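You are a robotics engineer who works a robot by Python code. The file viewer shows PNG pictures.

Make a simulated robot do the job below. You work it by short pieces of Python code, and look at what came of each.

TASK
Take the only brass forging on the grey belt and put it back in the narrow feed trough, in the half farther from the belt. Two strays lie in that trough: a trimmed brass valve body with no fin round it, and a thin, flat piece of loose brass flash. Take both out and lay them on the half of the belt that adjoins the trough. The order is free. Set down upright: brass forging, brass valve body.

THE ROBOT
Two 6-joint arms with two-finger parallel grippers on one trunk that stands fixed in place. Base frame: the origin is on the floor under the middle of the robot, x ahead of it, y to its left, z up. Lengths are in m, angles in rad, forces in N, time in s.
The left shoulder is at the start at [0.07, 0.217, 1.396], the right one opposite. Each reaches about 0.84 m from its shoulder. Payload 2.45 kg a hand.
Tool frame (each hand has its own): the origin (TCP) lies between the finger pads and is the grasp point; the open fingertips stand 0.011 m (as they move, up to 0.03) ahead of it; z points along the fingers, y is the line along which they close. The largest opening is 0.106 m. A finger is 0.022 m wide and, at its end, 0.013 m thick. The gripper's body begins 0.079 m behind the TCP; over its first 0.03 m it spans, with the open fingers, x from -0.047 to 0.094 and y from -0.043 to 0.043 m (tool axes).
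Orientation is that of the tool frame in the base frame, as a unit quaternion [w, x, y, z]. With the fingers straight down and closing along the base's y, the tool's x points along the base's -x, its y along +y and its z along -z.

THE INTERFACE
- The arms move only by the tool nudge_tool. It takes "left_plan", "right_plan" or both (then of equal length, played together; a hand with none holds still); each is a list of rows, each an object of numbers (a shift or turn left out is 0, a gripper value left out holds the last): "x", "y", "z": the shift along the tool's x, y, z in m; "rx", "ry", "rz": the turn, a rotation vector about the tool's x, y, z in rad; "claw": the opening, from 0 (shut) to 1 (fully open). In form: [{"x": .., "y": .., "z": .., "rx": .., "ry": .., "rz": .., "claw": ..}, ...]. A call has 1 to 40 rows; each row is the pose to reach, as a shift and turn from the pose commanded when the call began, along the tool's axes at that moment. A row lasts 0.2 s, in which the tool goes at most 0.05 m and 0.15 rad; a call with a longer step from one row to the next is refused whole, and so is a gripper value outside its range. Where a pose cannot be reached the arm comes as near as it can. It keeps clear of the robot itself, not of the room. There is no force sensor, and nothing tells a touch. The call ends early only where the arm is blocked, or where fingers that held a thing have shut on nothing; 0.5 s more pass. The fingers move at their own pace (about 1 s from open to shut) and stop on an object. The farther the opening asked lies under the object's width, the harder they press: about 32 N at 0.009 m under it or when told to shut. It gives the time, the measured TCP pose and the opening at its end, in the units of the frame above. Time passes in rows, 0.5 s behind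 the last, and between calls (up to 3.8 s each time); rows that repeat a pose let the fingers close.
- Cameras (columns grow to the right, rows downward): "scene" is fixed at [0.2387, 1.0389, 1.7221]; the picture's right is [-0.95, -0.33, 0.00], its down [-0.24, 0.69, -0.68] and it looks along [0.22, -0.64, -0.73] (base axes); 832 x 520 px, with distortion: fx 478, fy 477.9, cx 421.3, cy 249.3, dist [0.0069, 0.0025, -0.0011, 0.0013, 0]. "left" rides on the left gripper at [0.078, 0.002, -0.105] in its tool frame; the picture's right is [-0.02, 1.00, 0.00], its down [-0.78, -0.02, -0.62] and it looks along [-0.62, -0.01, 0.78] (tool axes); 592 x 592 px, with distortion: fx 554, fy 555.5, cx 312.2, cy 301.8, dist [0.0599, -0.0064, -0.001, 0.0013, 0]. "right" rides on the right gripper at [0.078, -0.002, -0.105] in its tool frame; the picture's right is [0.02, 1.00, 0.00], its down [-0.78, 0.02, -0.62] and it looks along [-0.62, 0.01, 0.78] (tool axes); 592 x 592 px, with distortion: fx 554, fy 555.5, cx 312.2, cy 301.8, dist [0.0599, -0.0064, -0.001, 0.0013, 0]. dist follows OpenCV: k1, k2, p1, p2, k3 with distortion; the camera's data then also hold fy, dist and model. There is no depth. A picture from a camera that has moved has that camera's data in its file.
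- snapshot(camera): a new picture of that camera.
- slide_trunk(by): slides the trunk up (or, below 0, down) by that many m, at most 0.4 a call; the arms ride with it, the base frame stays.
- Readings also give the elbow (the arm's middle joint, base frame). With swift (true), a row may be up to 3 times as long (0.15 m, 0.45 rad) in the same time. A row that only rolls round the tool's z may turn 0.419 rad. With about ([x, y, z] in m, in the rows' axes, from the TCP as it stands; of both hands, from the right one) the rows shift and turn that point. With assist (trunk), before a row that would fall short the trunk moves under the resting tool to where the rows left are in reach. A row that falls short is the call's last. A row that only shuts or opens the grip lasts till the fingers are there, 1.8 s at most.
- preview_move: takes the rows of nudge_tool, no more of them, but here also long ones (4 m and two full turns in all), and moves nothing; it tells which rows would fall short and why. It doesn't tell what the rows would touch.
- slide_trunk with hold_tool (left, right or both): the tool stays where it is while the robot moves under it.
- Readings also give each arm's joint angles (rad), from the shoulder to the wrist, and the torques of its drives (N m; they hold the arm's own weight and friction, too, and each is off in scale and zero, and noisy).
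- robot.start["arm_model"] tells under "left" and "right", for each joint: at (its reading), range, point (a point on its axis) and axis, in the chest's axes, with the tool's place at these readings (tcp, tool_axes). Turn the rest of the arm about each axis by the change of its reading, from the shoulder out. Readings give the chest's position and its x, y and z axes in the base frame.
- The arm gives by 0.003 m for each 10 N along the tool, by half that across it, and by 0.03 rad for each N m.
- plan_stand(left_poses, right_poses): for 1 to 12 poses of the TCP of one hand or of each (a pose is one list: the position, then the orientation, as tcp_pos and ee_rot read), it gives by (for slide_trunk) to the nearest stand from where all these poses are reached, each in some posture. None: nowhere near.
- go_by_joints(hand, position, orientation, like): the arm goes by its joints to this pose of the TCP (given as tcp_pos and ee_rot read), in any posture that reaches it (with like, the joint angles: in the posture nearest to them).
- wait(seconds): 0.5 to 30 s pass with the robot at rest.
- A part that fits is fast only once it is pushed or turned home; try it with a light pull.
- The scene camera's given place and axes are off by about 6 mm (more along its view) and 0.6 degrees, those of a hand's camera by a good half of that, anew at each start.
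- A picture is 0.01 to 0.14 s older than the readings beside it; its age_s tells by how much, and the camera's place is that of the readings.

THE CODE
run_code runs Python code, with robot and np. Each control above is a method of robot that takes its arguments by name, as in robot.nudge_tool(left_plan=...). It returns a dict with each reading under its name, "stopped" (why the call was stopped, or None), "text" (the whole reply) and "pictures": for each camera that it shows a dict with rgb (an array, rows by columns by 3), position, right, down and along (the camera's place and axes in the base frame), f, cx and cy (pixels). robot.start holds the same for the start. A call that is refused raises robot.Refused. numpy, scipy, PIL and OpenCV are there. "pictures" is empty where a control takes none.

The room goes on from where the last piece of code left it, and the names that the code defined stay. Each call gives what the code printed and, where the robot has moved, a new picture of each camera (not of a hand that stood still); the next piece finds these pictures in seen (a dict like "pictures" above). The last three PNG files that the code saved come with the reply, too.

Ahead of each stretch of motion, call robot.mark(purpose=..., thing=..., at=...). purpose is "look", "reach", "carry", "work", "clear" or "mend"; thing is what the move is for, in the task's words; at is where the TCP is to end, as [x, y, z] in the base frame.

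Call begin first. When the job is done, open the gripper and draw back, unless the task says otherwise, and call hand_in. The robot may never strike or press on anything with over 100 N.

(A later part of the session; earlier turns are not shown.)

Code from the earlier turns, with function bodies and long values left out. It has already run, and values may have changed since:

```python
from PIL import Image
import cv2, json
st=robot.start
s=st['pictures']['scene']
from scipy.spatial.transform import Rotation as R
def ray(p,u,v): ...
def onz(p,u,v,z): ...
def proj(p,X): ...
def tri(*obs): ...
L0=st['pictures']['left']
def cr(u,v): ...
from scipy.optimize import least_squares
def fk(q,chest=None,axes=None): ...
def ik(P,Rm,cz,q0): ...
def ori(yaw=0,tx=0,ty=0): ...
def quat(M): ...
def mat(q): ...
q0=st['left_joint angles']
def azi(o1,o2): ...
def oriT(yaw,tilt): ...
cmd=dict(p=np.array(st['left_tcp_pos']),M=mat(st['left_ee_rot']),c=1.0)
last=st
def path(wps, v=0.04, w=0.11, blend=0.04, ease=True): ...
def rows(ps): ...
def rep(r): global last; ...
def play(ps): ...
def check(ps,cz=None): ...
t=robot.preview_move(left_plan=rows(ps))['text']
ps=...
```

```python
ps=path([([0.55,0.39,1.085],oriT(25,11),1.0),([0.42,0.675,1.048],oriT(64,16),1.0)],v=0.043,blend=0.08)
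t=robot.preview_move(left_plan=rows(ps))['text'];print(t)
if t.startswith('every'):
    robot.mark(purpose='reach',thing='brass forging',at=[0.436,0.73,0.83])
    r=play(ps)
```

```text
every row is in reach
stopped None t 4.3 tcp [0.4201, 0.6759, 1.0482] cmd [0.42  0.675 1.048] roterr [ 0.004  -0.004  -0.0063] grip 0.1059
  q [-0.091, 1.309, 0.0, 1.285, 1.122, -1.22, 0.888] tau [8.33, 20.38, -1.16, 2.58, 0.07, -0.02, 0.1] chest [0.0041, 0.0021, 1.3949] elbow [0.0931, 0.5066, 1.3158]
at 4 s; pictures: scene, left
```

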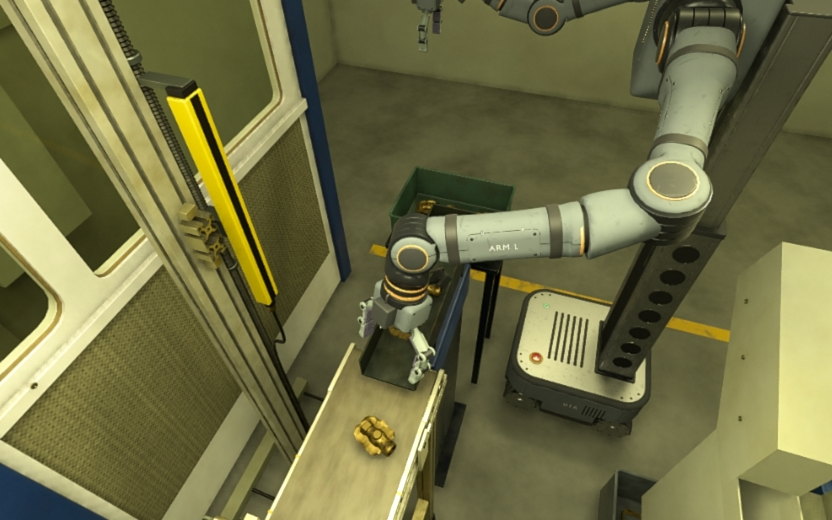

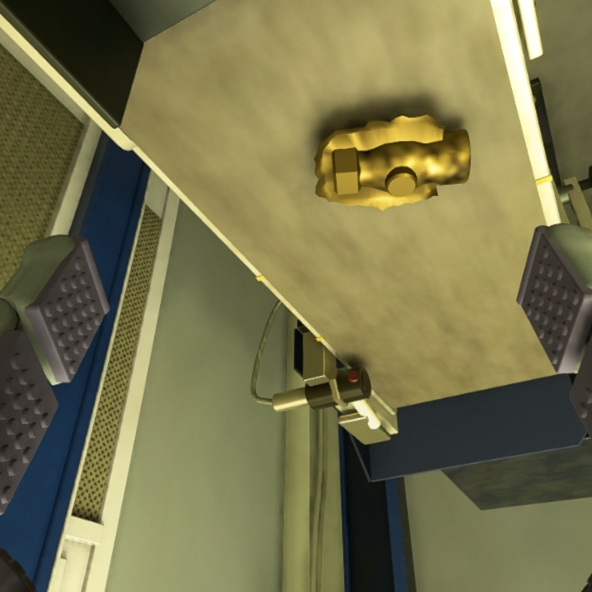

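```python
L1=seen['left'];S1=seen['scene'];r1=r
def zoom(p,u0,v0,u1,v1,k,name,g=1.0,pts=None):
    a=p['rgb'][v0:v1,u0:u1];a=(255*(a/255.)**g).astype(np.uint8)
    a=cv2.resize(a,None,fx=k,fy=k,interpolation=cv2.INTER_CUBIC)
    stp=10 if k>=5 else 50
    for u in range(-(-u0//stp)*stp,u1,stp):
        x=int((u-u0+.5)*k);cv2.line(a,(x,0),(x,10),(255,255,255),1);cv2.putText(a,str(u),(x-14,24),0,.42,(255,255,255),1)
    for v in range(-(-v0//stp)*stp,v1,stp):
        y=int((v-v0+.5)*k);cv2.line(a,(0,y),(10,y),(255,255,255),1);cv2.putText(a,str(v),(12,y+4),0,.42,(255,255,255),1)
    if pts is not None:
        for u,v in proj(p,pts): cv2.circle(a,(int((u-u0+.5)*k),int((v-v0+.5)*k)),3,(255,0,255),-1)
    Image.fromarray(a).save(name)
zoom(L1,300,95,490,230,7,'a.png',.8)
zoom(S1,340,405,410,468,16,'b.png',.8)
print('boss',tri((L1,402,184),(s,*cr(470,1138))))
print('trough corner floor',tri((L1,144,42),(s,*cr(410,897))))
print('trough corner top',tri((L1,119,127),(s,*cr(399,845))))
print('mark1',tri((L1,260,279),(s,*cr(152,1224))))
print('mark2',tri((L1,320,340),(s,*cr(41,1447))))
print('markR',tri((L1,544,180),(s,*cr(555,1373))))
```

```text
boss (array([0.4146, 0.7653, 0.929 ]), [array([ 6.8, -3.6]), array([-1.9, -0.9])])
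trough corner floor (array([0.4869, 0.6633, 0.9102]), [array([ 4.4, -1.8]), array([-0.7, -0.7])])
trough corner top (array([0.4872, 0.6644, 0.9613]), [array([ 7.7, -2.7]), array([-1. , -1.2])])
mark1 (array([0.5348, 0.8303, 0.8972]), [array([ 6.1, -2.8]), array([-2. , -1.8])])
mark2 (array([0.5346, 0.9196, 0.8968]), [array([ 5.6, -2.6]), array([-2.4, -2. ])])
markR (array([0.3535, 0.8305, 0.8951]), [array([ 6.6, -3.4]), array([-2.2, -0.5])])
at 4 s; pictures: a.png, b.png
```

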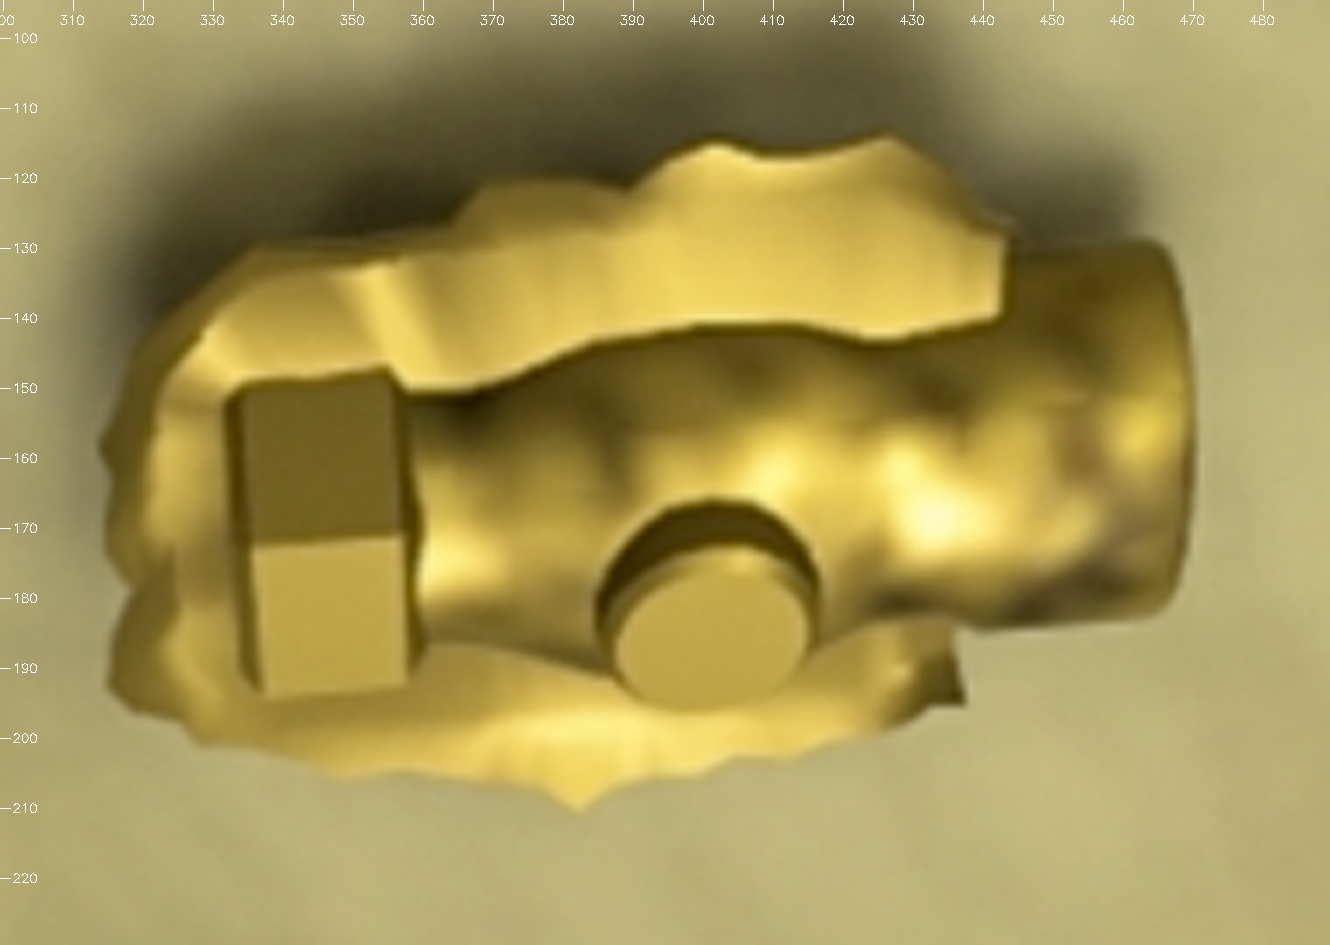

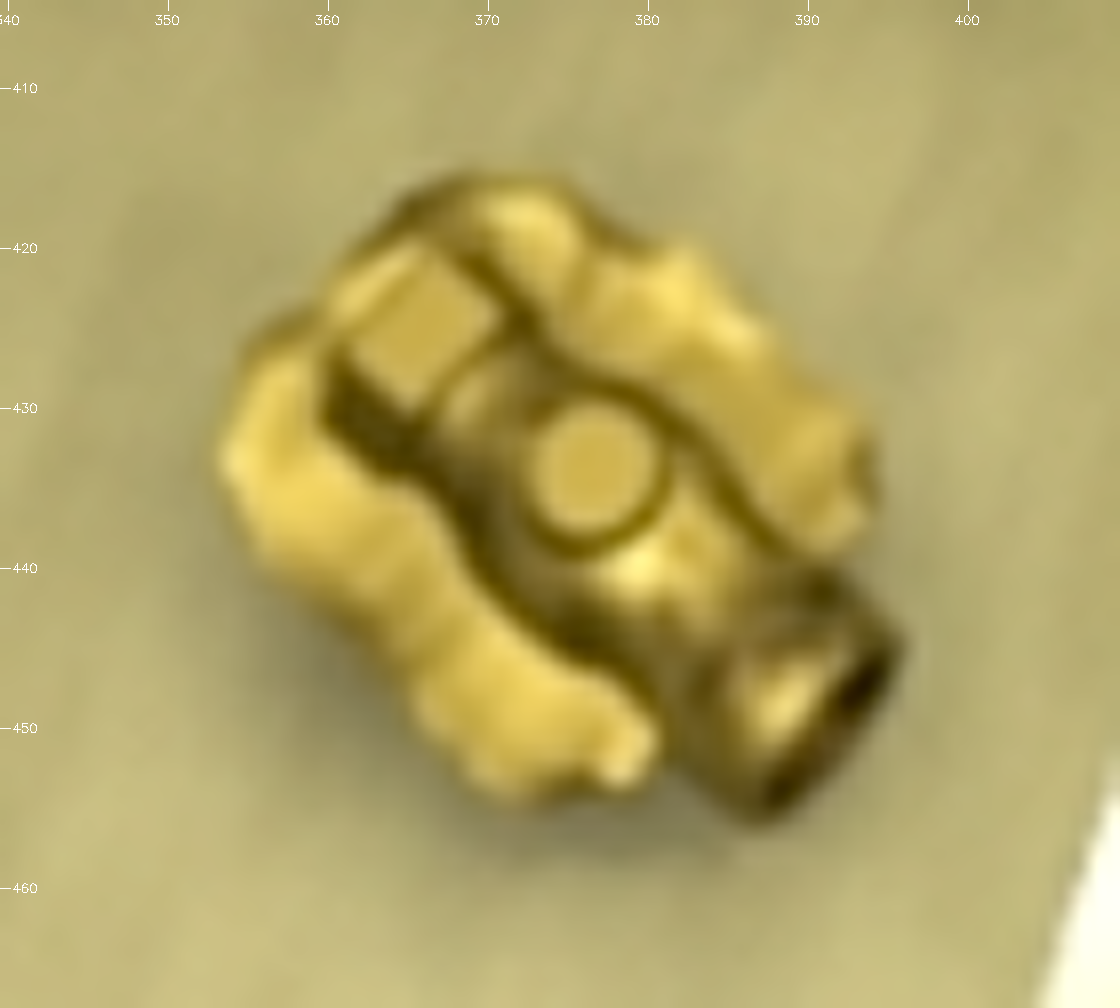

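```python
def tiles(items,name,h=14,k=11,g=.75,cols=5):
    T=[]
    for p,u,v in items:
        im=cv2.copyMakeBorder(p['rgb'],40,40,40,40,cv2.BORDER_CONSTANT);ui,vi=int(round(u)),int(round(v))
        a=im[vi+40-h:vi+41+h,ui+40-h:ui+41+h].astype(float);a=(255*(a/max(a.max(),60))**g).astype(np.uint8)
        a=cv2.resize(a,None,fx=k,fy=k,interpolation=cv2.INTER_CUBIC)
        cv2.circle(a,(int((u-ui+h+.5)*k),int((v-vi+h+.5)*k)),3,(255,0,255),-1)
        cv2.putText(a,'%.1f,%.1f'%(u,v),(4,14),0,.5,(0,255,255),1);a[-1]=255;a[:,-1]=255;T.append(a)
    while len(T)%cols:T.append(T[0]*0)
    Image.fromarray(np.vstack([np.hstack(T[i:i+cols]) for i in range(0,len(T),cols)])).save(name)
tiles([(L1,144,42),(L1,119,127),(L1,260,279),(L1,320,340),(L1,544,180),
 (s,*cr(410,897)),(s,*cr(399,845)),(s,*cr(152,1224)),(s,*cr(41,1447)),(s,*cr(555,1373)),
 (L0,27,117),(L0,54,117),(s,*cr(455,378)),(s,*cr(437,408)),(L0,383,113),
 (s,*cr(160,910)),(L0,121,132),(L0,152,132),(s,*cr(335,527)),(s,*cr(367,487))],'a.png')
zoom(L1,0,220,130,400,6,'b.png',.7);zoom(L1,480,210,592,390,6,'c.png',.7)
print('belt far',onz(L1,397,408,.895),onz(L1,560,374,.895))
```

```text
belt far [0.5327 1.0737 0.895 ] [0.3817 1.0726 0.895 ]
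at 4 s; pictures: a.png, b.png, c.png
```

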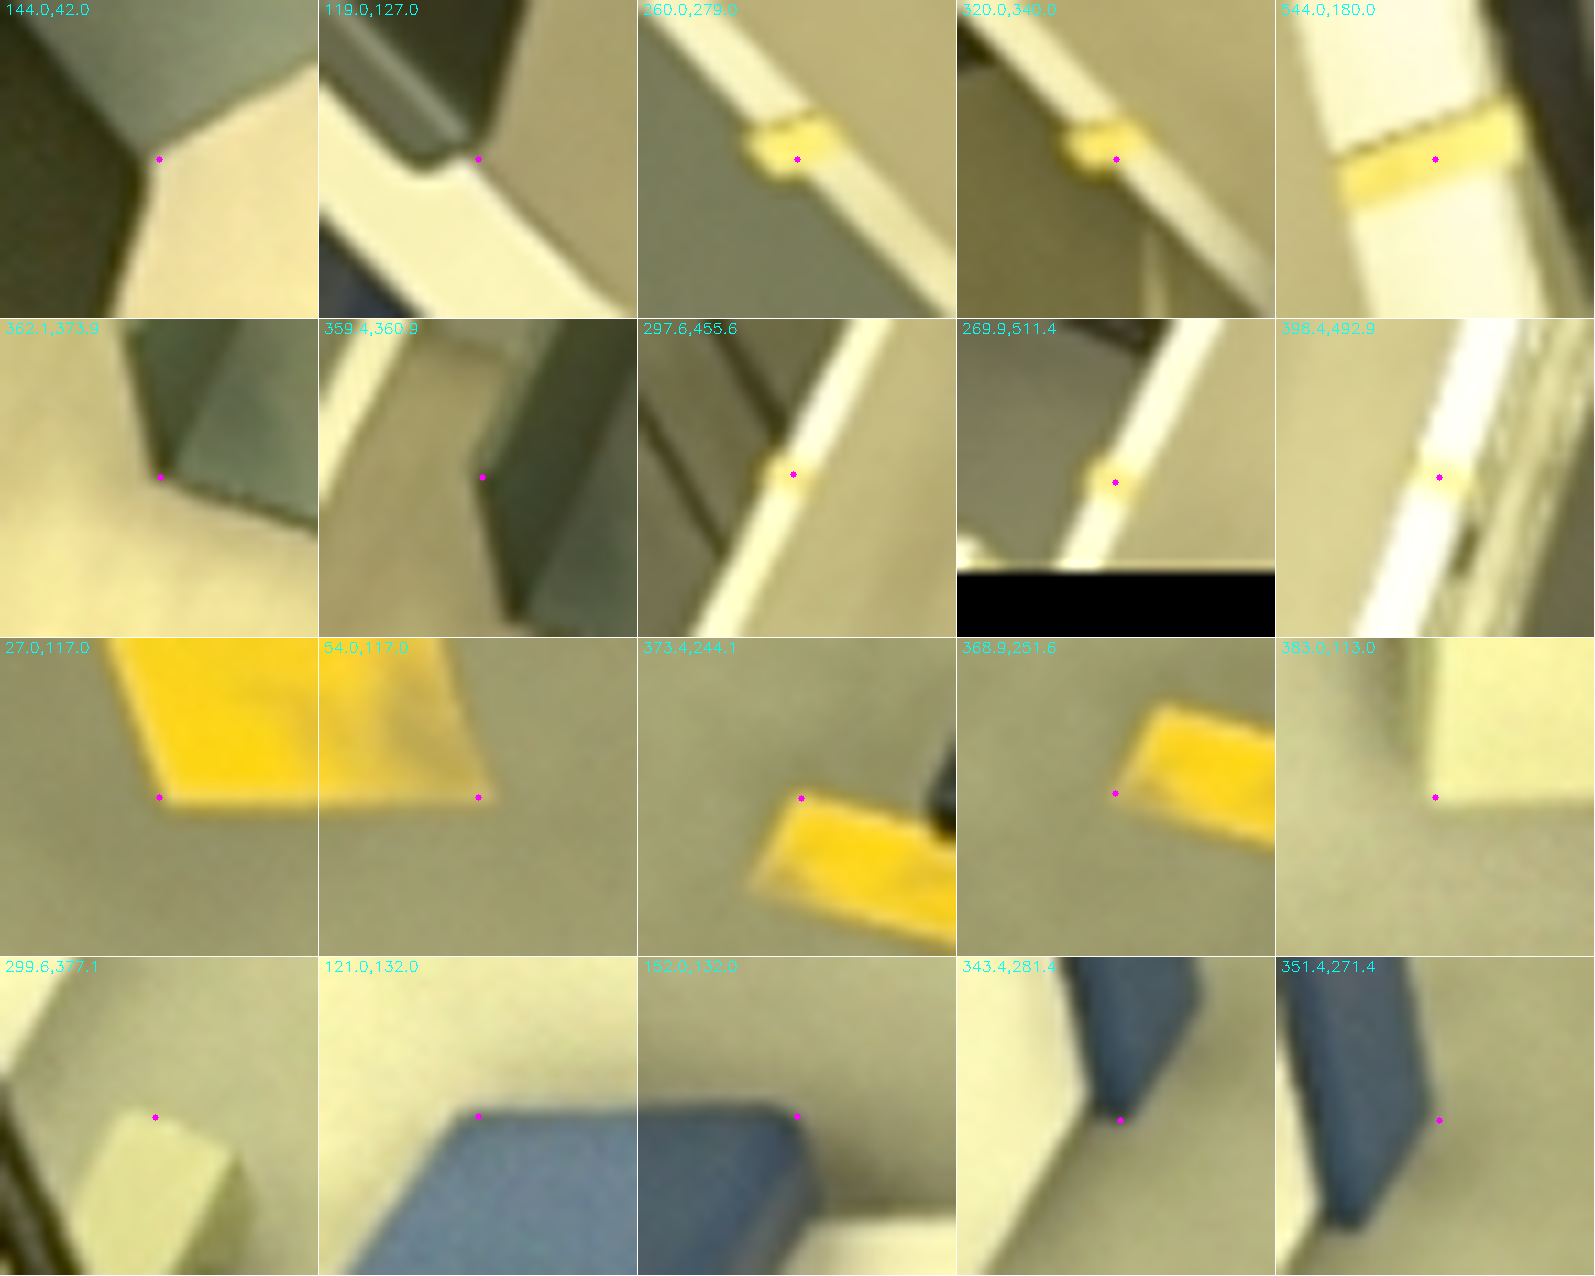

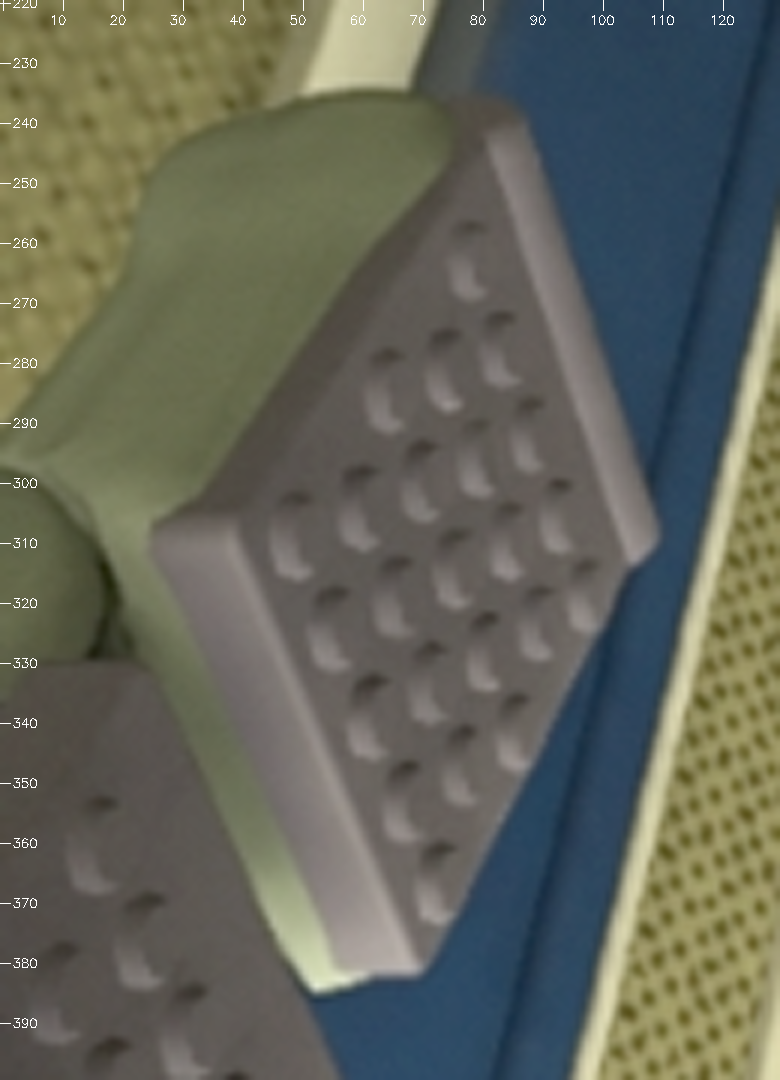

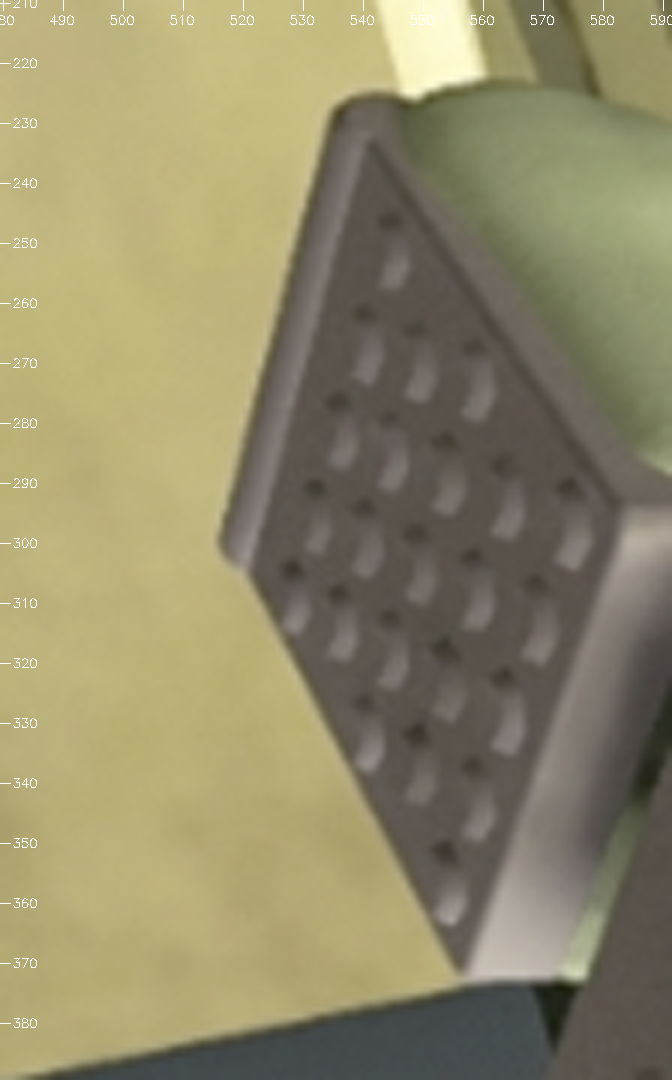

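```python
def tag(p,r): p['tp']=np.array(r['left_tcp_pos']);p['tM']=mat(r['left_ee_rot']);return p
tag(L0,st);tag(L1,r1)
def adj(p,x):
    q=dict(p)
    if 'tp' in p:
        dR=R.from_rotvec(p['tM']@x[9:12]).as_matrix();q['position']=p['position']+p['tM']@x[6:9]
    else:
        dR=R.from_rotvec(x[3:6]).as_matrix();q['position']=p['position']+x[0:3]
    for k in('right','down','along'):q[k]=dR@p[k]
    return q
OBS={'tf':[(L1,143,41),(s,362.1,373.6)],'tt':[(L1,118.5,126),(s,359.2,360.8)],'m1':[(L1,259.5,278.3),(s,297.3,455.5)],'m2':[(L1,319,339),(s,269.6,511.2)],
'mR':[(L1,543.6,179.5),(s,398.6,493)],'boss':[(L1,401.5,185.3),(s,376.6,433.8)],'hex':[(L1,347,182.6),(s,365.8,425.1)],
'y1':[(L0,27.8,118),(s,373,243.3)],'y2':[(L0,55.5,117.6),(s,368.5,252)],'bar':[(L0,382.4,113.8),(s,297,376.2)]}
PADS=np.array([(80.5,243),(39,308),(70,381),(104,314),(541.5,233),(583,295),(556.5,372),(520.5,304)])
def ba(show=True):
    global CAL,PT
    names=list(OBS);x0=np.r_[np.zeros(12),0.01,0.009,-0.012,np.concatenate([tri(*OBS[n])[0] for n in names])]
    def f(x):
        P={n:x[15+3*i:18+3*i] for i,n in enumerate(names)}
        e=[x[0:3]/.006,x[3:6]/.008,x[6:9]/.003,x[9:12]/.005]
        for n in names:
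            for p,u,v in OBS[n]: e.append((proj(adj(p,x),P[n])[0]-[u,v])/(1.2 if 'tp' in p else .5))
        a,z1,z2=x[12:15]
        T=np.array([[sx*a,sy*.053,z] for sy in(-1,1) for sx,z in((1,z1),(1,z2),(-1,z2),(-1,z1))])
        e.append(((proj(adj(L1,x),L1['tp']+T@L1['tM'].T)-PADS)/1.5).ravel())
        e.append([(z1-.009)/.0015,P['y1'][2]/.002,P['y2'][2]/.002,(P['m1'][2]-P['mR'][2])/.0005,(P['m1'][2]-P['m2'][2])/.0005])
        return np.concatenate(e)
    r=least_squares(f,x0,x_scale=.001);CAL=r.x[:12];PT={n:r.x[15+3*i:18+3*i] for i,n in enumerate(names)}
    sd=np.sqrt(np.diag(np.linalg.inv(r.jac.T@r.jac)))
    if show:
        print('cost',r.cost,'cal',r.x[:15])
        for i,n in enumerate(names):print(n,PT[n],sd[15+3*i:18+3*i],[np.round(proj(adj(p,CAL),PT[n])[0]-[u,v],1).tolist() for p,u,v in OBS[n]])
ba()
A=lambda p:adj(p,CAL)
zc=PT['hex'][2]-.012
for n,(u,v) in dict(finend=(314,165),finend2=(315,192),end1=(468,131),end2=(466,181),finN=(402,115),finF=(382,210)).items(): print(n,onz(A(L1),u,v,zc))
print('scene',onz(A(s),392,450,zc),onz(A(s),361,421,zc))
d=PT['hex']-PT['boss'];print(np.degrees(np.arctan2(d[1],d[0])))
```

```text
cost 7.770097811397742 cal [ 0.0027 -0.0019  0.0019  0.0087 -0.0056 -0.0074 -0.0001 -0.0003  0.0032
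 -0.004   0.0057  0.0008  0.0104  0.0084 -0.0155]
tf [0.4908 0.664  0.9024] [0.0016 0.0013 0.0032] [[-0.8, 0.4], [0.5, 0.5]]
tt [0.4918 0.6652 0.9545] [0.0016 0.0013 0.0027] [[0.3, -0.2], [-0.2, -0.2]]
m1 [0.5405 0.8327 0.8895] [0.0017 0.0026 0.0026] [[0.5, -0.7], [-0.3, -0.1]]
m2 [0.5405 0.9225 0.8895] [0.0018 0.0032 0.0026] [[0.7, -0.1], [-0.2, -0.2]]
mR [0.3562 0.833  0.8895] [0.0009 0.0025 0.0026] [[0.1, 0.2], [0.0, -0.1]]
boss [0.4183 0.7675 0.9243] [0.0009 0.0021 0.0026] [[-0.0, 0.0], [0.0, 0.0]]
hex [0.4424 0.7579 0.9192] [0.001  0.002  0.0026] [[-0.2, 0.1], [0.1, 0.1]]
y1 [ 0.9974 -0.4139  0.    ] [0.0051 0.0058 0.002 ] [[-0.1, 0.1], [0.0, 0.1]]
y2 [ 0.9965 -0.3535  0.    ] [0.0051 0.0056 0.002 ] [[-0.1, -0.2], [-0.1, 0.0]]
bar [0.9856 0.3637 0.0476] [0.0053 0.0044 0.008 ] [[0.0, 0.1], [0.0, 0.0]]
finend [0.4561 0.7498 0.9072]
finend2 [0.4639 0.766  0.9072]
end1 [0.3835 0.7662 0.9072]
end2 [0.3922 0.7961 0.9072]
finN [0.4075 0.7433 0.9072]
finF [0.4377 0.7949 0.9072]
scene [0.3874 0.7787 0.9072] [0.4564 0.7496 0.9072]
-21.78559044857771
at 4 s; pictures: none, as the robot has not moved
```

```python
poses=[('pre',[.415,.745,.96],69,16),('forg',[.422,.763,.921],69,16),('lift',[.44,.74,1.0],60,16),('c1',[.46,.62,1.005],45,16),('c2',[.46,.48,1.005],22,16),('c3',[.44,.33,1.0],0,16),('place',[.44,.32,.934],0,16),
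('valve',[.44,.44,.935],0,16),('valveH',[.44,.44,1.0],0,16),('vbelt',[.45,.78,.925],60,16),('vbelt2',[.43,.78,.925],60,16),('flash',[.45,.54,.932],0,0),('flashH',[.45,.54,1.0],0,0),('fc',[.44,.64,.96],0,0),('fbelt',[.41,.71,.92],0,0),('fbelt',[.41,.71,.92],55,5)]
for cz in (1.31,1.28,1.25,1.22):
    print(cz);q=last['left_joint angles']
    for n,P,y,t in poses:
        q,e,pts=ik(np.array(P),oriT(y,t),cz,[.3,.8,0,1.2,.7,-1.5,.3]);print('  ',n,q.round(2),round(e,4),pts[3].round(2))
```

```text
1.31
   pre [ 0.37  1.09  0.    0.84  0.82 -1.32  0.59] 0.0 [0.15 0.48 1.19]
   forg [ 0.71  0.95  0.    0.42  0.57 -1.17  0.38] 0.0 [0.21 0.46 1.2 ]
   lift [ 0.5   1.08  0.    0.84  0.78 -1.39  0.42] 0.0 [0.16 0.48 1.2 ]
   c1 [ 0.03  1.28  0.    1.41  1.11 -1.34  0.65] 0.0 [0.1  0.5  1.23]
   c2 [-0.28  1.57  0.    1.84  1.3  -1.09  0.73] 0.0008 [0.1  0.51 1.3 ]
   c3 [-0.05  0.93  0.    2.16  0.86 -1.62  0.46] 0.0 [0.09 0.45 1.13]
   place [-0.11  0.67  0.    2.07  0.61 -1.58  0.3 ] 0.0 [0.07 0.4  1.08]
   valve [-0.33  1.32  0.    1.87  1.14 -1.06  0.33] 0.0 [0.07 0.5  1.23]
   valveH [-0.3   1.57  0.    1.91  1.36 -1.07  0.39] 0.0138 [0.1  0.51 1.3 ]
   vbelt [ 0.92  0.92  0.    0.19  0.47 -1.03  0.14] 0.0164 [0.23 0.45 1.23]
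   vbelt2 [ 0.9   0.95  0.    0.19  0.51 -1.05  0.11] 0.0085 [0.23 0.46 1.23]
   flash [ 0.21  0.94  0.    1.33  0.91 -1.64 -0.19] 0.0 [0.14 0.46 1.14]
   flashH [ 0.25  1.06  0.    1.43  1.03 -1.75 -0.13] 0.0 [0.14 0.47 1.18]
   fc [ 0.44  0.99  0.    0.96  0.86 -1.64 -0.5 ] 0.0 [0.17 0.46 1.18]
   fbelt [ 0.93  0.92  0.    0.19  0.5  -1.37 -0.92] 0.0008 [0.23 0.45 1.23]
   fbelt [ 0.51  0.99  0.    0.66  0.81 -1.4   0.23] 0.0 [0.18 0.47 1.18]
1.28
   pre [ 0.35  1.14  0.    0.9   0.86 -1.37  0.62] 0.0 [0.14 0.49 1.17]
   forg [ 0.61  1.    0.    0.59  0.64 -1.27  0.44] 0.0 [0.19 0.47 1.17]
   lift [ 0.52  1.12  0.    0.88  0.79 -1.46  0.43] 0.0 [0.16 0.48 1.18]
   c1 [ 0.02  1.37  0.    1.44  1.19 -1.35  0.68] 0.0 [0.1  0.51 1.22]
   c2 [-0.19  1.57  0.    1.84  1.34 -1.19  0.71] 0.0058 [0.1  0.51 1.27]
   c3 [-0.    1.01  0.    2.19  0.96 -1.64  0.52] 0.0 [0.1  0.47 1.12]
   place [-0.08  0.75  0.    2.12  0.69 -1.63  0.37] 0.0 [0.08 0.42 1.06]
   valve [-0.41  1.57  0.    1.9   1.31 -0.94  0.41] 0.005 [0.1  0.51 1.27]
   valveH [-0.21  1.57  0.    1.91  1.4  -1.18  0.38] 0.0191 [0.1  0.51 1.27]
   vbelt [ 1.    0.94  0.    0.19  0.42 -1.1   0.13] 0.0106 [0.23 0.46 1.21]
   vbelt2 [ 0.98  0.96  0.    0.19  0.46 -1.13  0.1 ] 0.0028 [0.23 0.46 1.21]
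   flash [ 0.22  0.99  0.    1.38  0.96 -1.69 -0.16] 0.0 [0.14 0.46 1.13]
   flashH [ 0.28  1.1   0.    1.45  1.07 -1.8  -0.11] 0.0 [0.14 0.48 1.16]
   fc [ 0.45  1.03  0.    1.01  0.89 -1.69 -0.48] 0.0 [0.16 0.47 1.16]
   fbelt [ 0.74  0.97  0.    0.48  0.66 -1.52 -0.83] 0.0 [0.21 0.46 1.18]
   fbelt [ 0.46  1.05  0.    0.76  0.86 -1.47  0.28] 0.0 [0.16 0.47 1.16]
1.25
   pre [ 0.35  1.19  0.    0.95  0.9  -1.42  0.64] 0.0 [0.14 0.49 1.16]
   forg [ 0.58  1.05  0.    0.68  0.69 -1.34  0.48] 0.0 [0.18 0.47 1.14]
   lift [ 0.56  1.14  0.    0.91  0.79 -1.52  0.43] 0.0 [0.16 0.49 1.16]
   c1 [ 0.01  1.46  0.    1.46  1.28 -1.35  0.69] 0.0 [0.1  0.51 1.22]
   c2 [-0.1   1.57  0.    1.84  1.37 -1.28  0.69] 0.0089 [0.1  0.51 1.25]
   c3 [ 0.06  1.08  0.    2.21  1.05 -1.67  0.56] 0.0 [0.11 0.48 1.11]
   place [-0.04  0.83  0.    2.17  0.78 -1.67  0.43] 0.0 [0.09 0.43 1.05]
   valve [-0.32  1.57  0.    1.91  1.36 -1.05  0.4 ] 0.0127 [0.1  0.51 1.24]
   valveH [-0.12  1.57  0.    1.92  1.44 -1.28  0.37] 0.0224 [0.1  0.51 1.25]
   vbelt [ 1.07  0.95  0.    0.19  0.37 -1.17  0.12] 0.006 [0.24 0.46 1.19]
   vbelt2 [ 0.88  1.    0.    0.37  0.52 -1.26  0.15] 0.0 [0.21 0.47 1.17]
   flash [ 0.24  1.04  0.    1.42  1.02 -1.73 -0.13] 0.0 [0.14 0.47 1.11]
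   flashH [ 0.33  1.12  0.    1.47  1.1  -1.86 -0.09] 0.0 [0.14 0.48 1.14]
   fc [ 0.48  1.06  0.    1.04  0.91 -1.75 -0.46] 0.0 [0.16 0.48 1.14]
   fbelt [ 0.7   1.02  0.    0.6   0.71 -1.6  -0.78] 0.0 [0.19 0.47 1.15]
   fbelt [ 0.45  1.1   0.    0.83  0.91 -1.53  0.31] 0.0 [0.16 0.48 1.14]
1.22
   pre [ 0.38  1.23  0.    0.98  0.92 -1.48  0.64] 0.0 [0.14 0.5  1.14]
   forg [ 0.57  1.09  0.    0.75  0.71 -1.41  0.5 ] 0.0 [0.17 0.48 1.12]
   lift [ 0.62  1.16  0.    0.92  0.76 -1.59  0.42] 0.0 [0.16 0.49 1.14]
   c1 [-0.02  1.57  0.    1.46  1.39 -1.33  0.7 ] 0.0 [0.1  0.51 1.22]
   c2 [-0.02  1.57  0.    1.84  1.4  -1.37  0.68] 0.0101 [0.1  0.51 1.22]
   c3 [ 0.14  1.12  0.    2.22  1.13 -1.72  0.58] 0.0 [0.12 0.48 1.1 ]
   place [ 0.01  0.9   0.    2.2   0.87 -1.71  0.48] 0.0 [0.1  0.45 1.04]
   valve [-0.22  1.57  0.    1.91  1.39 -1.16  0.38] 0.0183 [0.1  0.51 1.21]
   valveH [-0.02  1.57  0.    1.92  1.47 -1.37  0.36] 0.0238 [0.1  0.51 1.22]
   vbelt [ 1.15  0.97  0.    0.19  0.31 -1.23  0.11] 0.0024 [0.24 0.46 1.18]
   vbelt2 [ 0.83  1.04  0.    0.5   0.57 -1.35  0.19] 0.0 [0.2  0.47 1.14]
   flash [ 0.27  1.09  0.    1.45  1.06 -1.78 -0.11] 0.0 [0.14 0.48 1.09]
   flashH [ 0.4   1.14  0.    1.48  1.1  -1.93 -0.09] 0.0 [0.15 0.49 1.12]
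   fc [ 0.52  1.09  0.    1.07  0.91 -1.82 -0.46] 0.0 [0.17 0.48 1.12]
   fbelt [ 0.7   1.05  0.    0.67  0.73 -1.67 -0.75] 0.0 [0.19 0.47 1.13]
   fbelt [ 0.45  1.14  0.    0.88  0.94 -1.58  0.33] 0.0 [0.15 0.49 1.12]
at 4 s; pictures: none, as the robot has not moved
```

```python
def slide(by,**k):
    r=robot.slide_trunk(by=by,**k)
    if not k: cmd['p']=cmd['p']+[0,0,by]
    rep(r);return r
def go(wps,**k):
    ps=path(wps,**k);t=robot.preview_move(left_plan=rows(ps))['text']
    if not t.startswith('every'): raise Exception(t)
    return play(ps)
def snap():
    r=robot.snapshot(camera='left');p=r['pictures']['left'];return tag(p,r if 'left_tcp_pos' in r else last)
robot.mark(purpose='reach',thing='brass forging',at=[0.422,0.763,0.92])
go([([0.417,0.751,1.055],oriT(69,16),0.92)],v=0.035)
L2=snap()
slide(-0.095)
L3=snap()
Image.fromarray(L2['rgb']).save('a.png')
```

```text
stopped None t 5.9 tcp [0.416, 0.7504, 1.0544] cmd [0.417 0.751 1.055] roterr [-0.0026 -0.0022 -0.0029] grip 0.0968
  q [0.365, 1.114, 0.0, 0.852, 0.843, -1.328, 0.588] tau [9.5, 20.55, -0.97, 5.43, 0.01, 0.06, 0.09] chest [0.0044, 0.0023, 1.3949] elbow [0.145, 0.4845, 1.2829]
stopped None t 7.7 tcp [0.4153, 0.7518, 0.9594] cmd [0.417 0.751 0.96 ] roterr [ 0.0003 -0.0029 -0.0017] grip 0.0968
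  q [0.374, 1.108, 0.0, 0.845, 0.834, -1.328, 0.585] tau [9.45, 19.65, -1.01, 5.43, 0.1, 0.07, 0.09] chest [0.0044, 0.0015, 1.3007] elbow [0.1462, 0.4848, 1.1903]
at 8 s; pictures: scene, right, left, a.png
```

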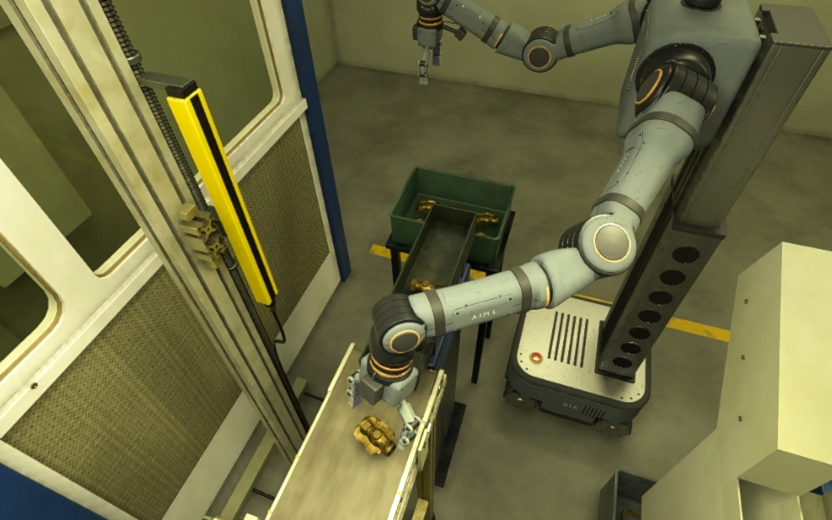

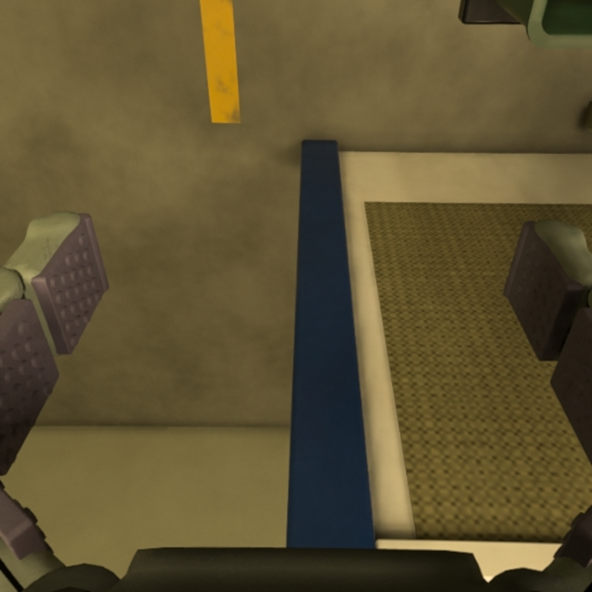

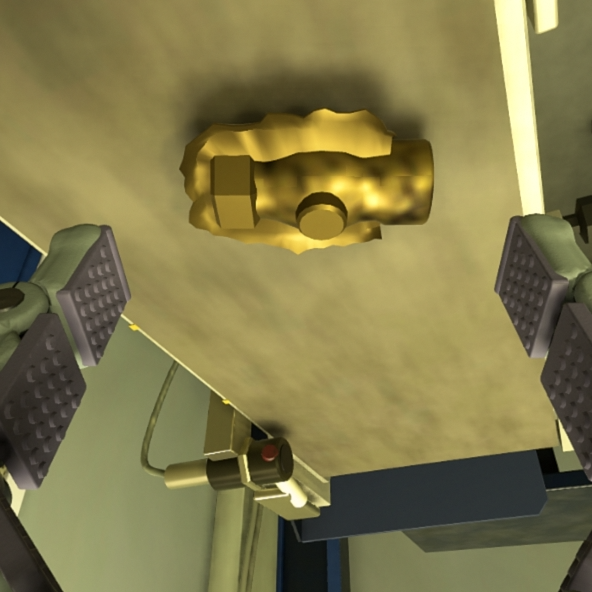

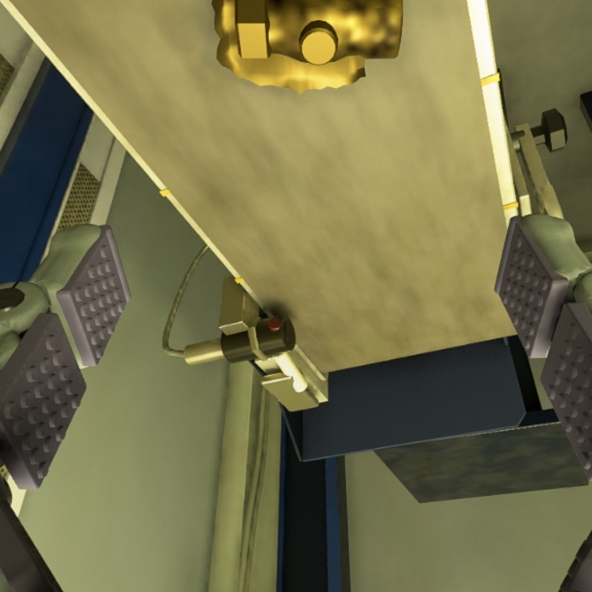

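```python
it=[]
for n in('boss','hex','m1','m2','mR'):
    for p in (L2,L3):
        uv=proj(A(p),PT[n])[0];print(n,uv);it.append((p,*uv))
it+=[(L1,353,377),(L2,275,325),(L3,269,452),(L1,382,210),(L2,301,93),(L3,299,253),(L1,437.5,195),(L2,366,77),(L3,381,238),(L1,482,509),(L2,420,502),(L3,425,551)]
tiles(it,'a.png',cols=6,k=9)
zoom(L3,30,210,150,380,6,'b.png',.7);zoom(L3,480,200,592,370,6,'c.png',.7)
```

```text
boss [316.2406  45.0192]
boss [317.6951 224.1022]
hex [249.8617  38.6055]
hex [230.1472 212.6345]
m1 [162.1231 191.3371]
m1 [131.3699 327.2016]
m2 [237.1415 279.9203]
m2 [224.4841 402.1675]
mR [488.6777  78.3247]
mR [532.871  223.2284]
at 8 s; pictures: a.png, b.png, c.png
```

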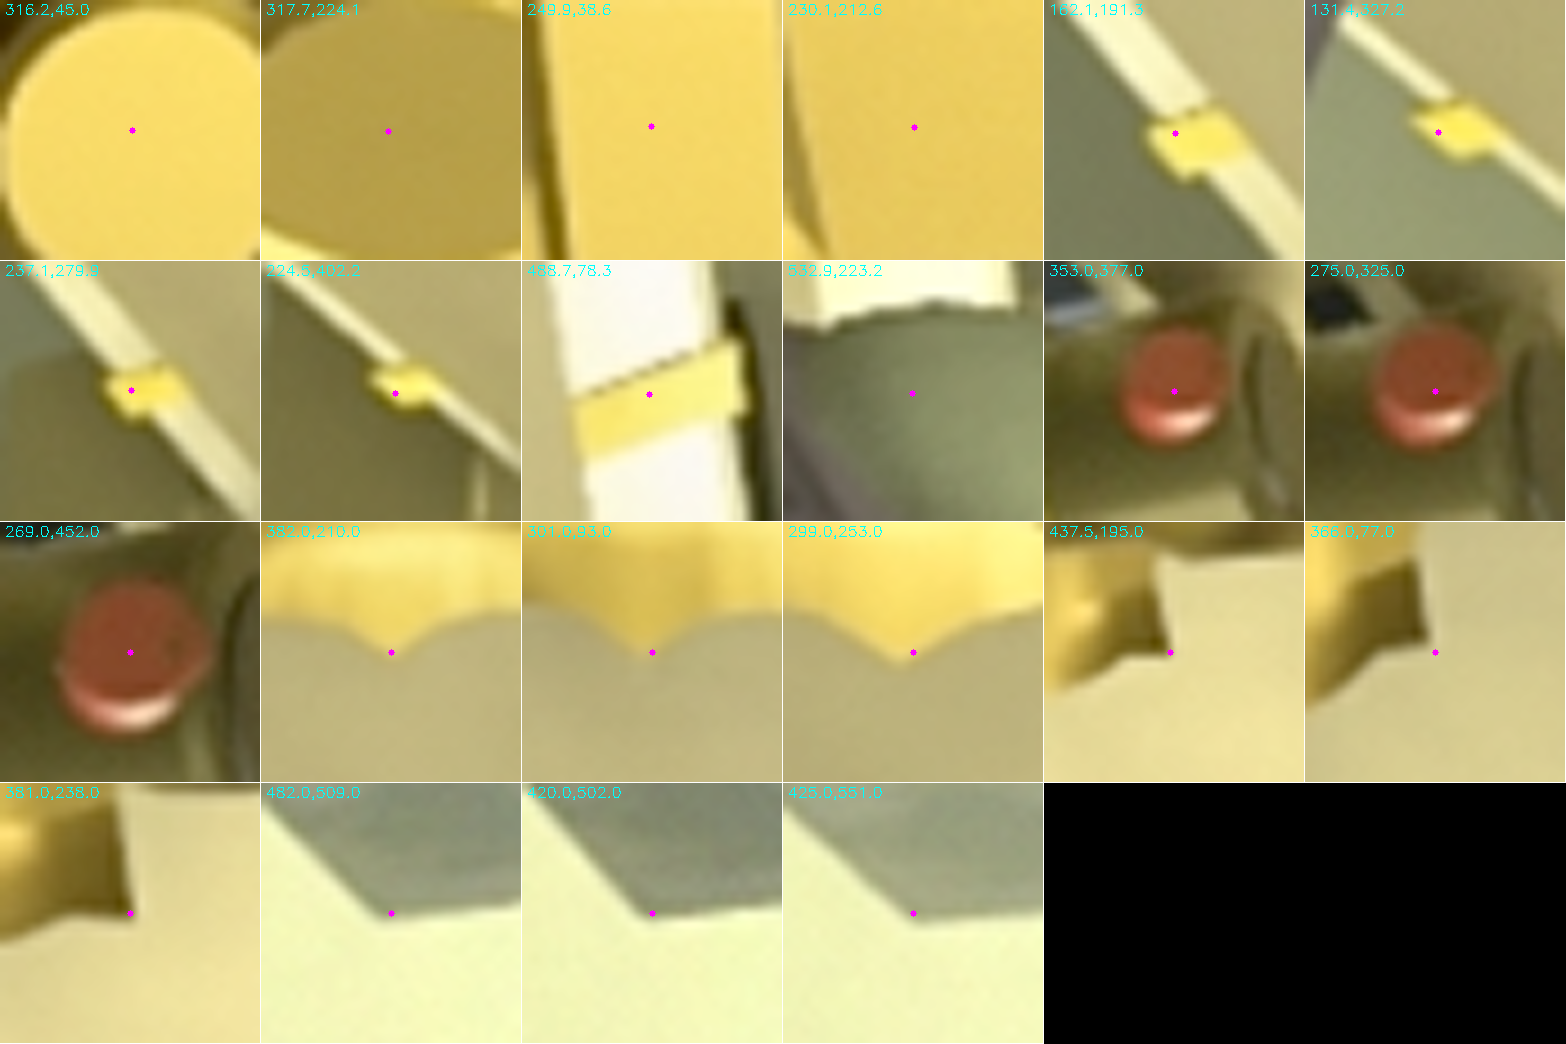

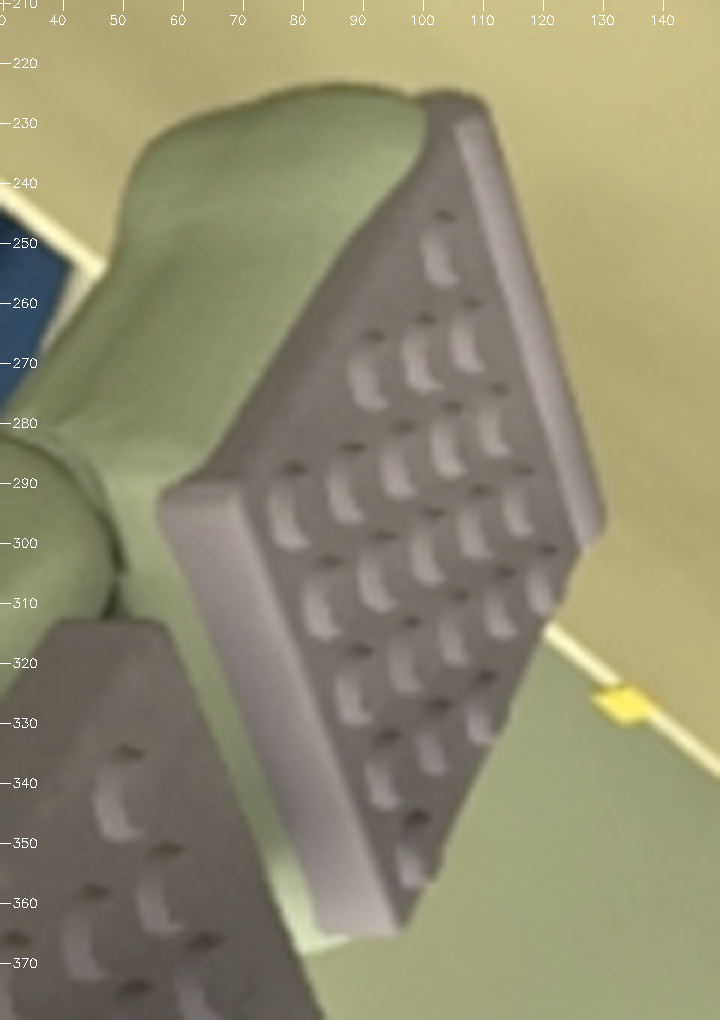

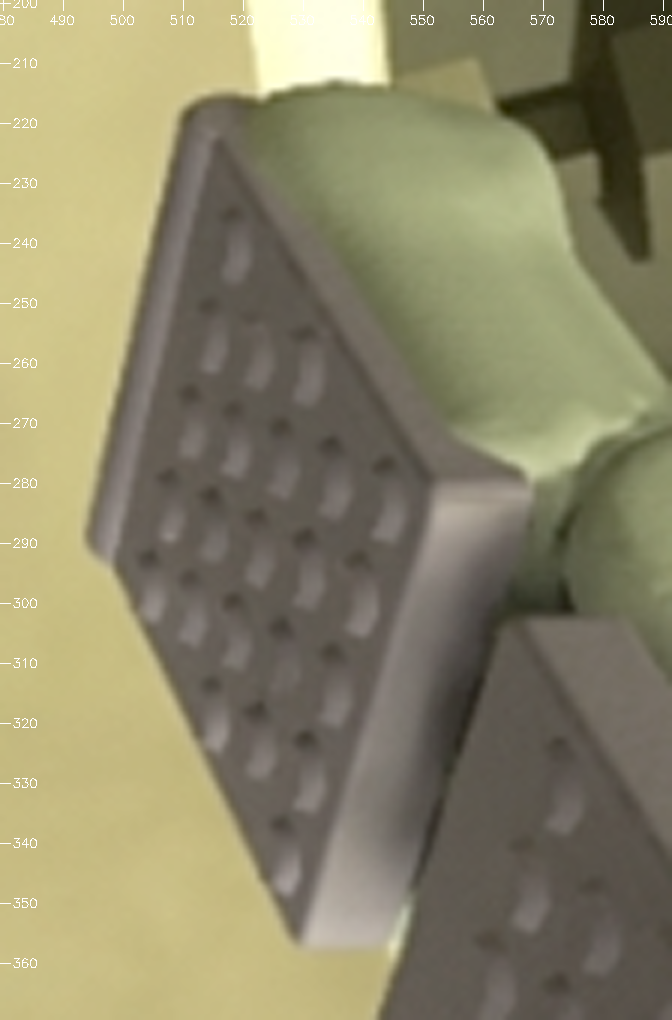

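```python
OBS['boss']+=[(L2,318.7,47.7),(L3,321.3,222.8)]
OBS['hex']+=[(L2,252.5,40.3),(L3,234.3,212.3)]
OBS['m1']+=[(L2,164.5,192.3),(L3,133.3,327)]
OBS['m2']+=[(L2,238.6,280),(L3,225.7,401.4)]
OBS['mR']+=[(L2,489.6,79)]
OBS['red']=[(L1,353,376.3),(L2,274.7,324.3),(L3,269.2,452.3)]
OBS['f1']=[(L1,382,210.3),(L2,300.3,93.8),(L3,297.5,254.2)]
OBS['f2']=[(L1,437.3,195.3),(L2,365.2,75.8),(L3,381.2,238.5)]
OBS['hood']=[(L1,480.5,509.7),(L2,419,502.6),(L3,425,552)]
ba()
def padz(p,w,uvs):
    q=A(p);out=[]
    for i,(u,v) in enumerate(uvs):
        o,d=ray(q,u,v);o=p['tM'].T@(o-p['tp']);d=p['tM'].T@d;y=-w/2 if i<len(uvs)/2 else w/2
        out.append(o+d*(y-o[1])/d[1])
    return np.array(out)
print(padz(L1,.1059,PADS))
print(padz(L3,.0968,[(105,231),(70,291),(96,364.5),(126,301),(516,222),(552,280.5),(529,356.5),(498,293.5)]))
zc=PT['hex'][2]-.013
M=oriT(69,16)
for n,(u,v) in dict(finend=(179,168),finend2=(190,221),finmid=(187,192),end1=(429,142),end2=(427,220),finN=(325,109),finF=(297.5,254)).items():
    X=onz(A(L3),u,v,zc);print(n,X,M.T@(X-L3['tp']))
for n in('boss','hex'):print(n,M.T@(PT[n]-L3['tp']))
print('hex face',[onz(A(L3),u,v,PT['hex'][2]) for u,v in((233,197),(236,228))])
```

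```text
cost 12.65604085406539 cal [ 0.0024 -0.0002  0.0052  0.01   -0.0031 -0.0035 -0.0002 -0.0012  0.003
 -0.0081  0.0065 -0.0032  0.0104  0.0083 -0.0156]
tf [0.4917 0.6653 0.8997] [0.001  0.0008 0.002 ] [[-0.6, 0.3], [0.4, 0.3]]
tt [0.4929 0.6665 0.9524] [0.001  0.0008 0.0018] [[0.6, -0.3], [-0.4, -0.4]]
m1 [0.5405 0.8355 0.8876] [0.001  0.0012 0.0016] [[0.9, -0.5], [-0.3, -0.1], [-0.9, 0.0], [0.6, -0.2]]
m2 [0.5401 0.9256 0.8875] [0.0011 0.0015 0.0016] [[0.8, -0.2], [-0.1, -0.2], [-0.6, 0.3], [0.4, -0.0]]
mR [0.3549 0.8349 0.8875] [0.0006 0.0011 0.0017] [[-0.1, -0.0], [0.2, -0.0], [-0.2, 0.2]]
boss [0.4179 0.7696 0.9222] [0.0005 0.0009 0.0016] [[0.4, 0.1], [0.0, 0.2], [-0.4, -0.7], [-0.1, 0.5]]
hex [0.4421 0.7598 0.9174] [0.0006 0.0009 0.0016] [[0.3, 0.3], [0.2, 0.1], [-0.4, 0.1], [-0.1, -0.2]]
y1 [ 0.9982 -0.4067  0.0001] [0.0041 0.0041 0.002 ] [[-0.1, 0.2], [0.0, 0.1]]
y2 [ 0.9971 -0.3465  0.    ] [0.004 0.004 0.002] [[-0.1, -0.1], [-0.1, 0.0]]
bar [0.9846 0.3696 0.0465] [0.0043 0.003  0.0074] [[0.0, 0.1], [0.0, 0.0]]
red [0.5241 0.9542 0.9118] [0.002  0.0039 0.0025] [[0.9, -0.3], [-0.1, 0.4], [-0.6, -0.1]]
f1 [0.436  0.7935 0.9092] [0.0008 0.0016 0.0021] [[0.7, -0.1], [-0.4, 0.2], [-0.2, -0.1]]
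f2 [0.4062 0.7955 0.9107] [0.0005 0.0016 0.0021] [[0.8, -0.2], [-0.1, 0.1], [-0.4, 0.0]]
hood [0.6088 1.8146 0.7964] [0.0078 0.0368 0.0097] [[1.1, -0.1], [-0.1, 0.0], [-0.9, -0.0]]
[[ 0.0101 -0.0529  0.0085]
 [ 0.0106 -0.0529 -0.0161]
 [-0.0099 -0.0529 -0.0158]
 [-0.011  -0.0529  0.0086]
 [ 0.0104  0.053   0.0081]
 [ 0.0108  0.0529 -0.0156]
 [-0.01    0.0529 -0.0159]
 [-0.0108  0.0529  0.0089]]
[[ 0.0082 -0.0484  0.0134]
 [ 0.0087 -0.0484 -0.0112]
 [-0.012  -0.0484 -0.0115]
 [-0.0134 -0.0484  0.0137]
 [ 0.0106  0.0484  0.0093]
 [ 0.011   0.0484 -0.0141]
 [-0.0094  0.0484 -0.0143]
 [-0.0103  0.0484  0.0097]]
finend [0.4557 0.7481 0.9044] [ 0.0046 -0.039   0.056 ]
finend2 [0.465  0.769  0.9044] [-0.0174 -0.0402  0.0622]
finmid [0.4588 0.7574 0.9044] [-0.0048 -0.0386  0.0586]
end1 [0.3831 0.7678 0.9044] [0.0119 0.0358 0.0539]
end2 [0.3906 0.7995 0.9044] [-0.0192  0.0402  0.0628]
finN [0.4072 0.7458 0.9044] [0.0234 0.0054 0.0506]
finF [0.4381 0.7986 0.9044] [-0.0347 -0.0045  0.0672]
boss [-0.0066  0.0039  0.0406]
hex [-0.0048 -0.0222  0.0451]
hex face [array([0.4395, 0.7543, 0.9174]), array([0.4449, 0.7661, 0.9174])]
at 8 s; pictures: none, as the robot has not moved
```

```python
tip=lambda w:0.011+np.sqrt(.0835**2-(w/2)**2)-np.sqrt(.0835**2-.053**2)
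G=L3['tp']+M@np.array([-0.002,-0.0005,0.046]);print(G)
robot.mark(purpose='reach',thing='brass forging',at=G.tolist())
ps=path([(G,M,0.92)],v=0.025)
ps.append((G,M,0.0))
t=robot.preview_move(left_plan=rows(ps))['text'];print(t)
if t.startswith('every'): r=play(ps);L4=snap()
```

```text
[0.421  0.7653 0.9157]
every row is in reach
stopped None t 10.1 tcp [0.4192, 0.7674, 0.9222] cmd [0.421  0.7653 0.9157] roterr [ 0.002  -0.0018 -0.0015] grip 0.0743
  q [0.654, 0.976, 0.0, 0.487, 0.614, -1.203, 0.4] tau [8.6, 13.16, -0.96, 4.51, 0.38, -0.09, 0.05] chest [0.0034, -0.0006, 1.3012] elbow [0.1952, 0.4613, 1.1861]
at 10 s; pictures: scene, left
```

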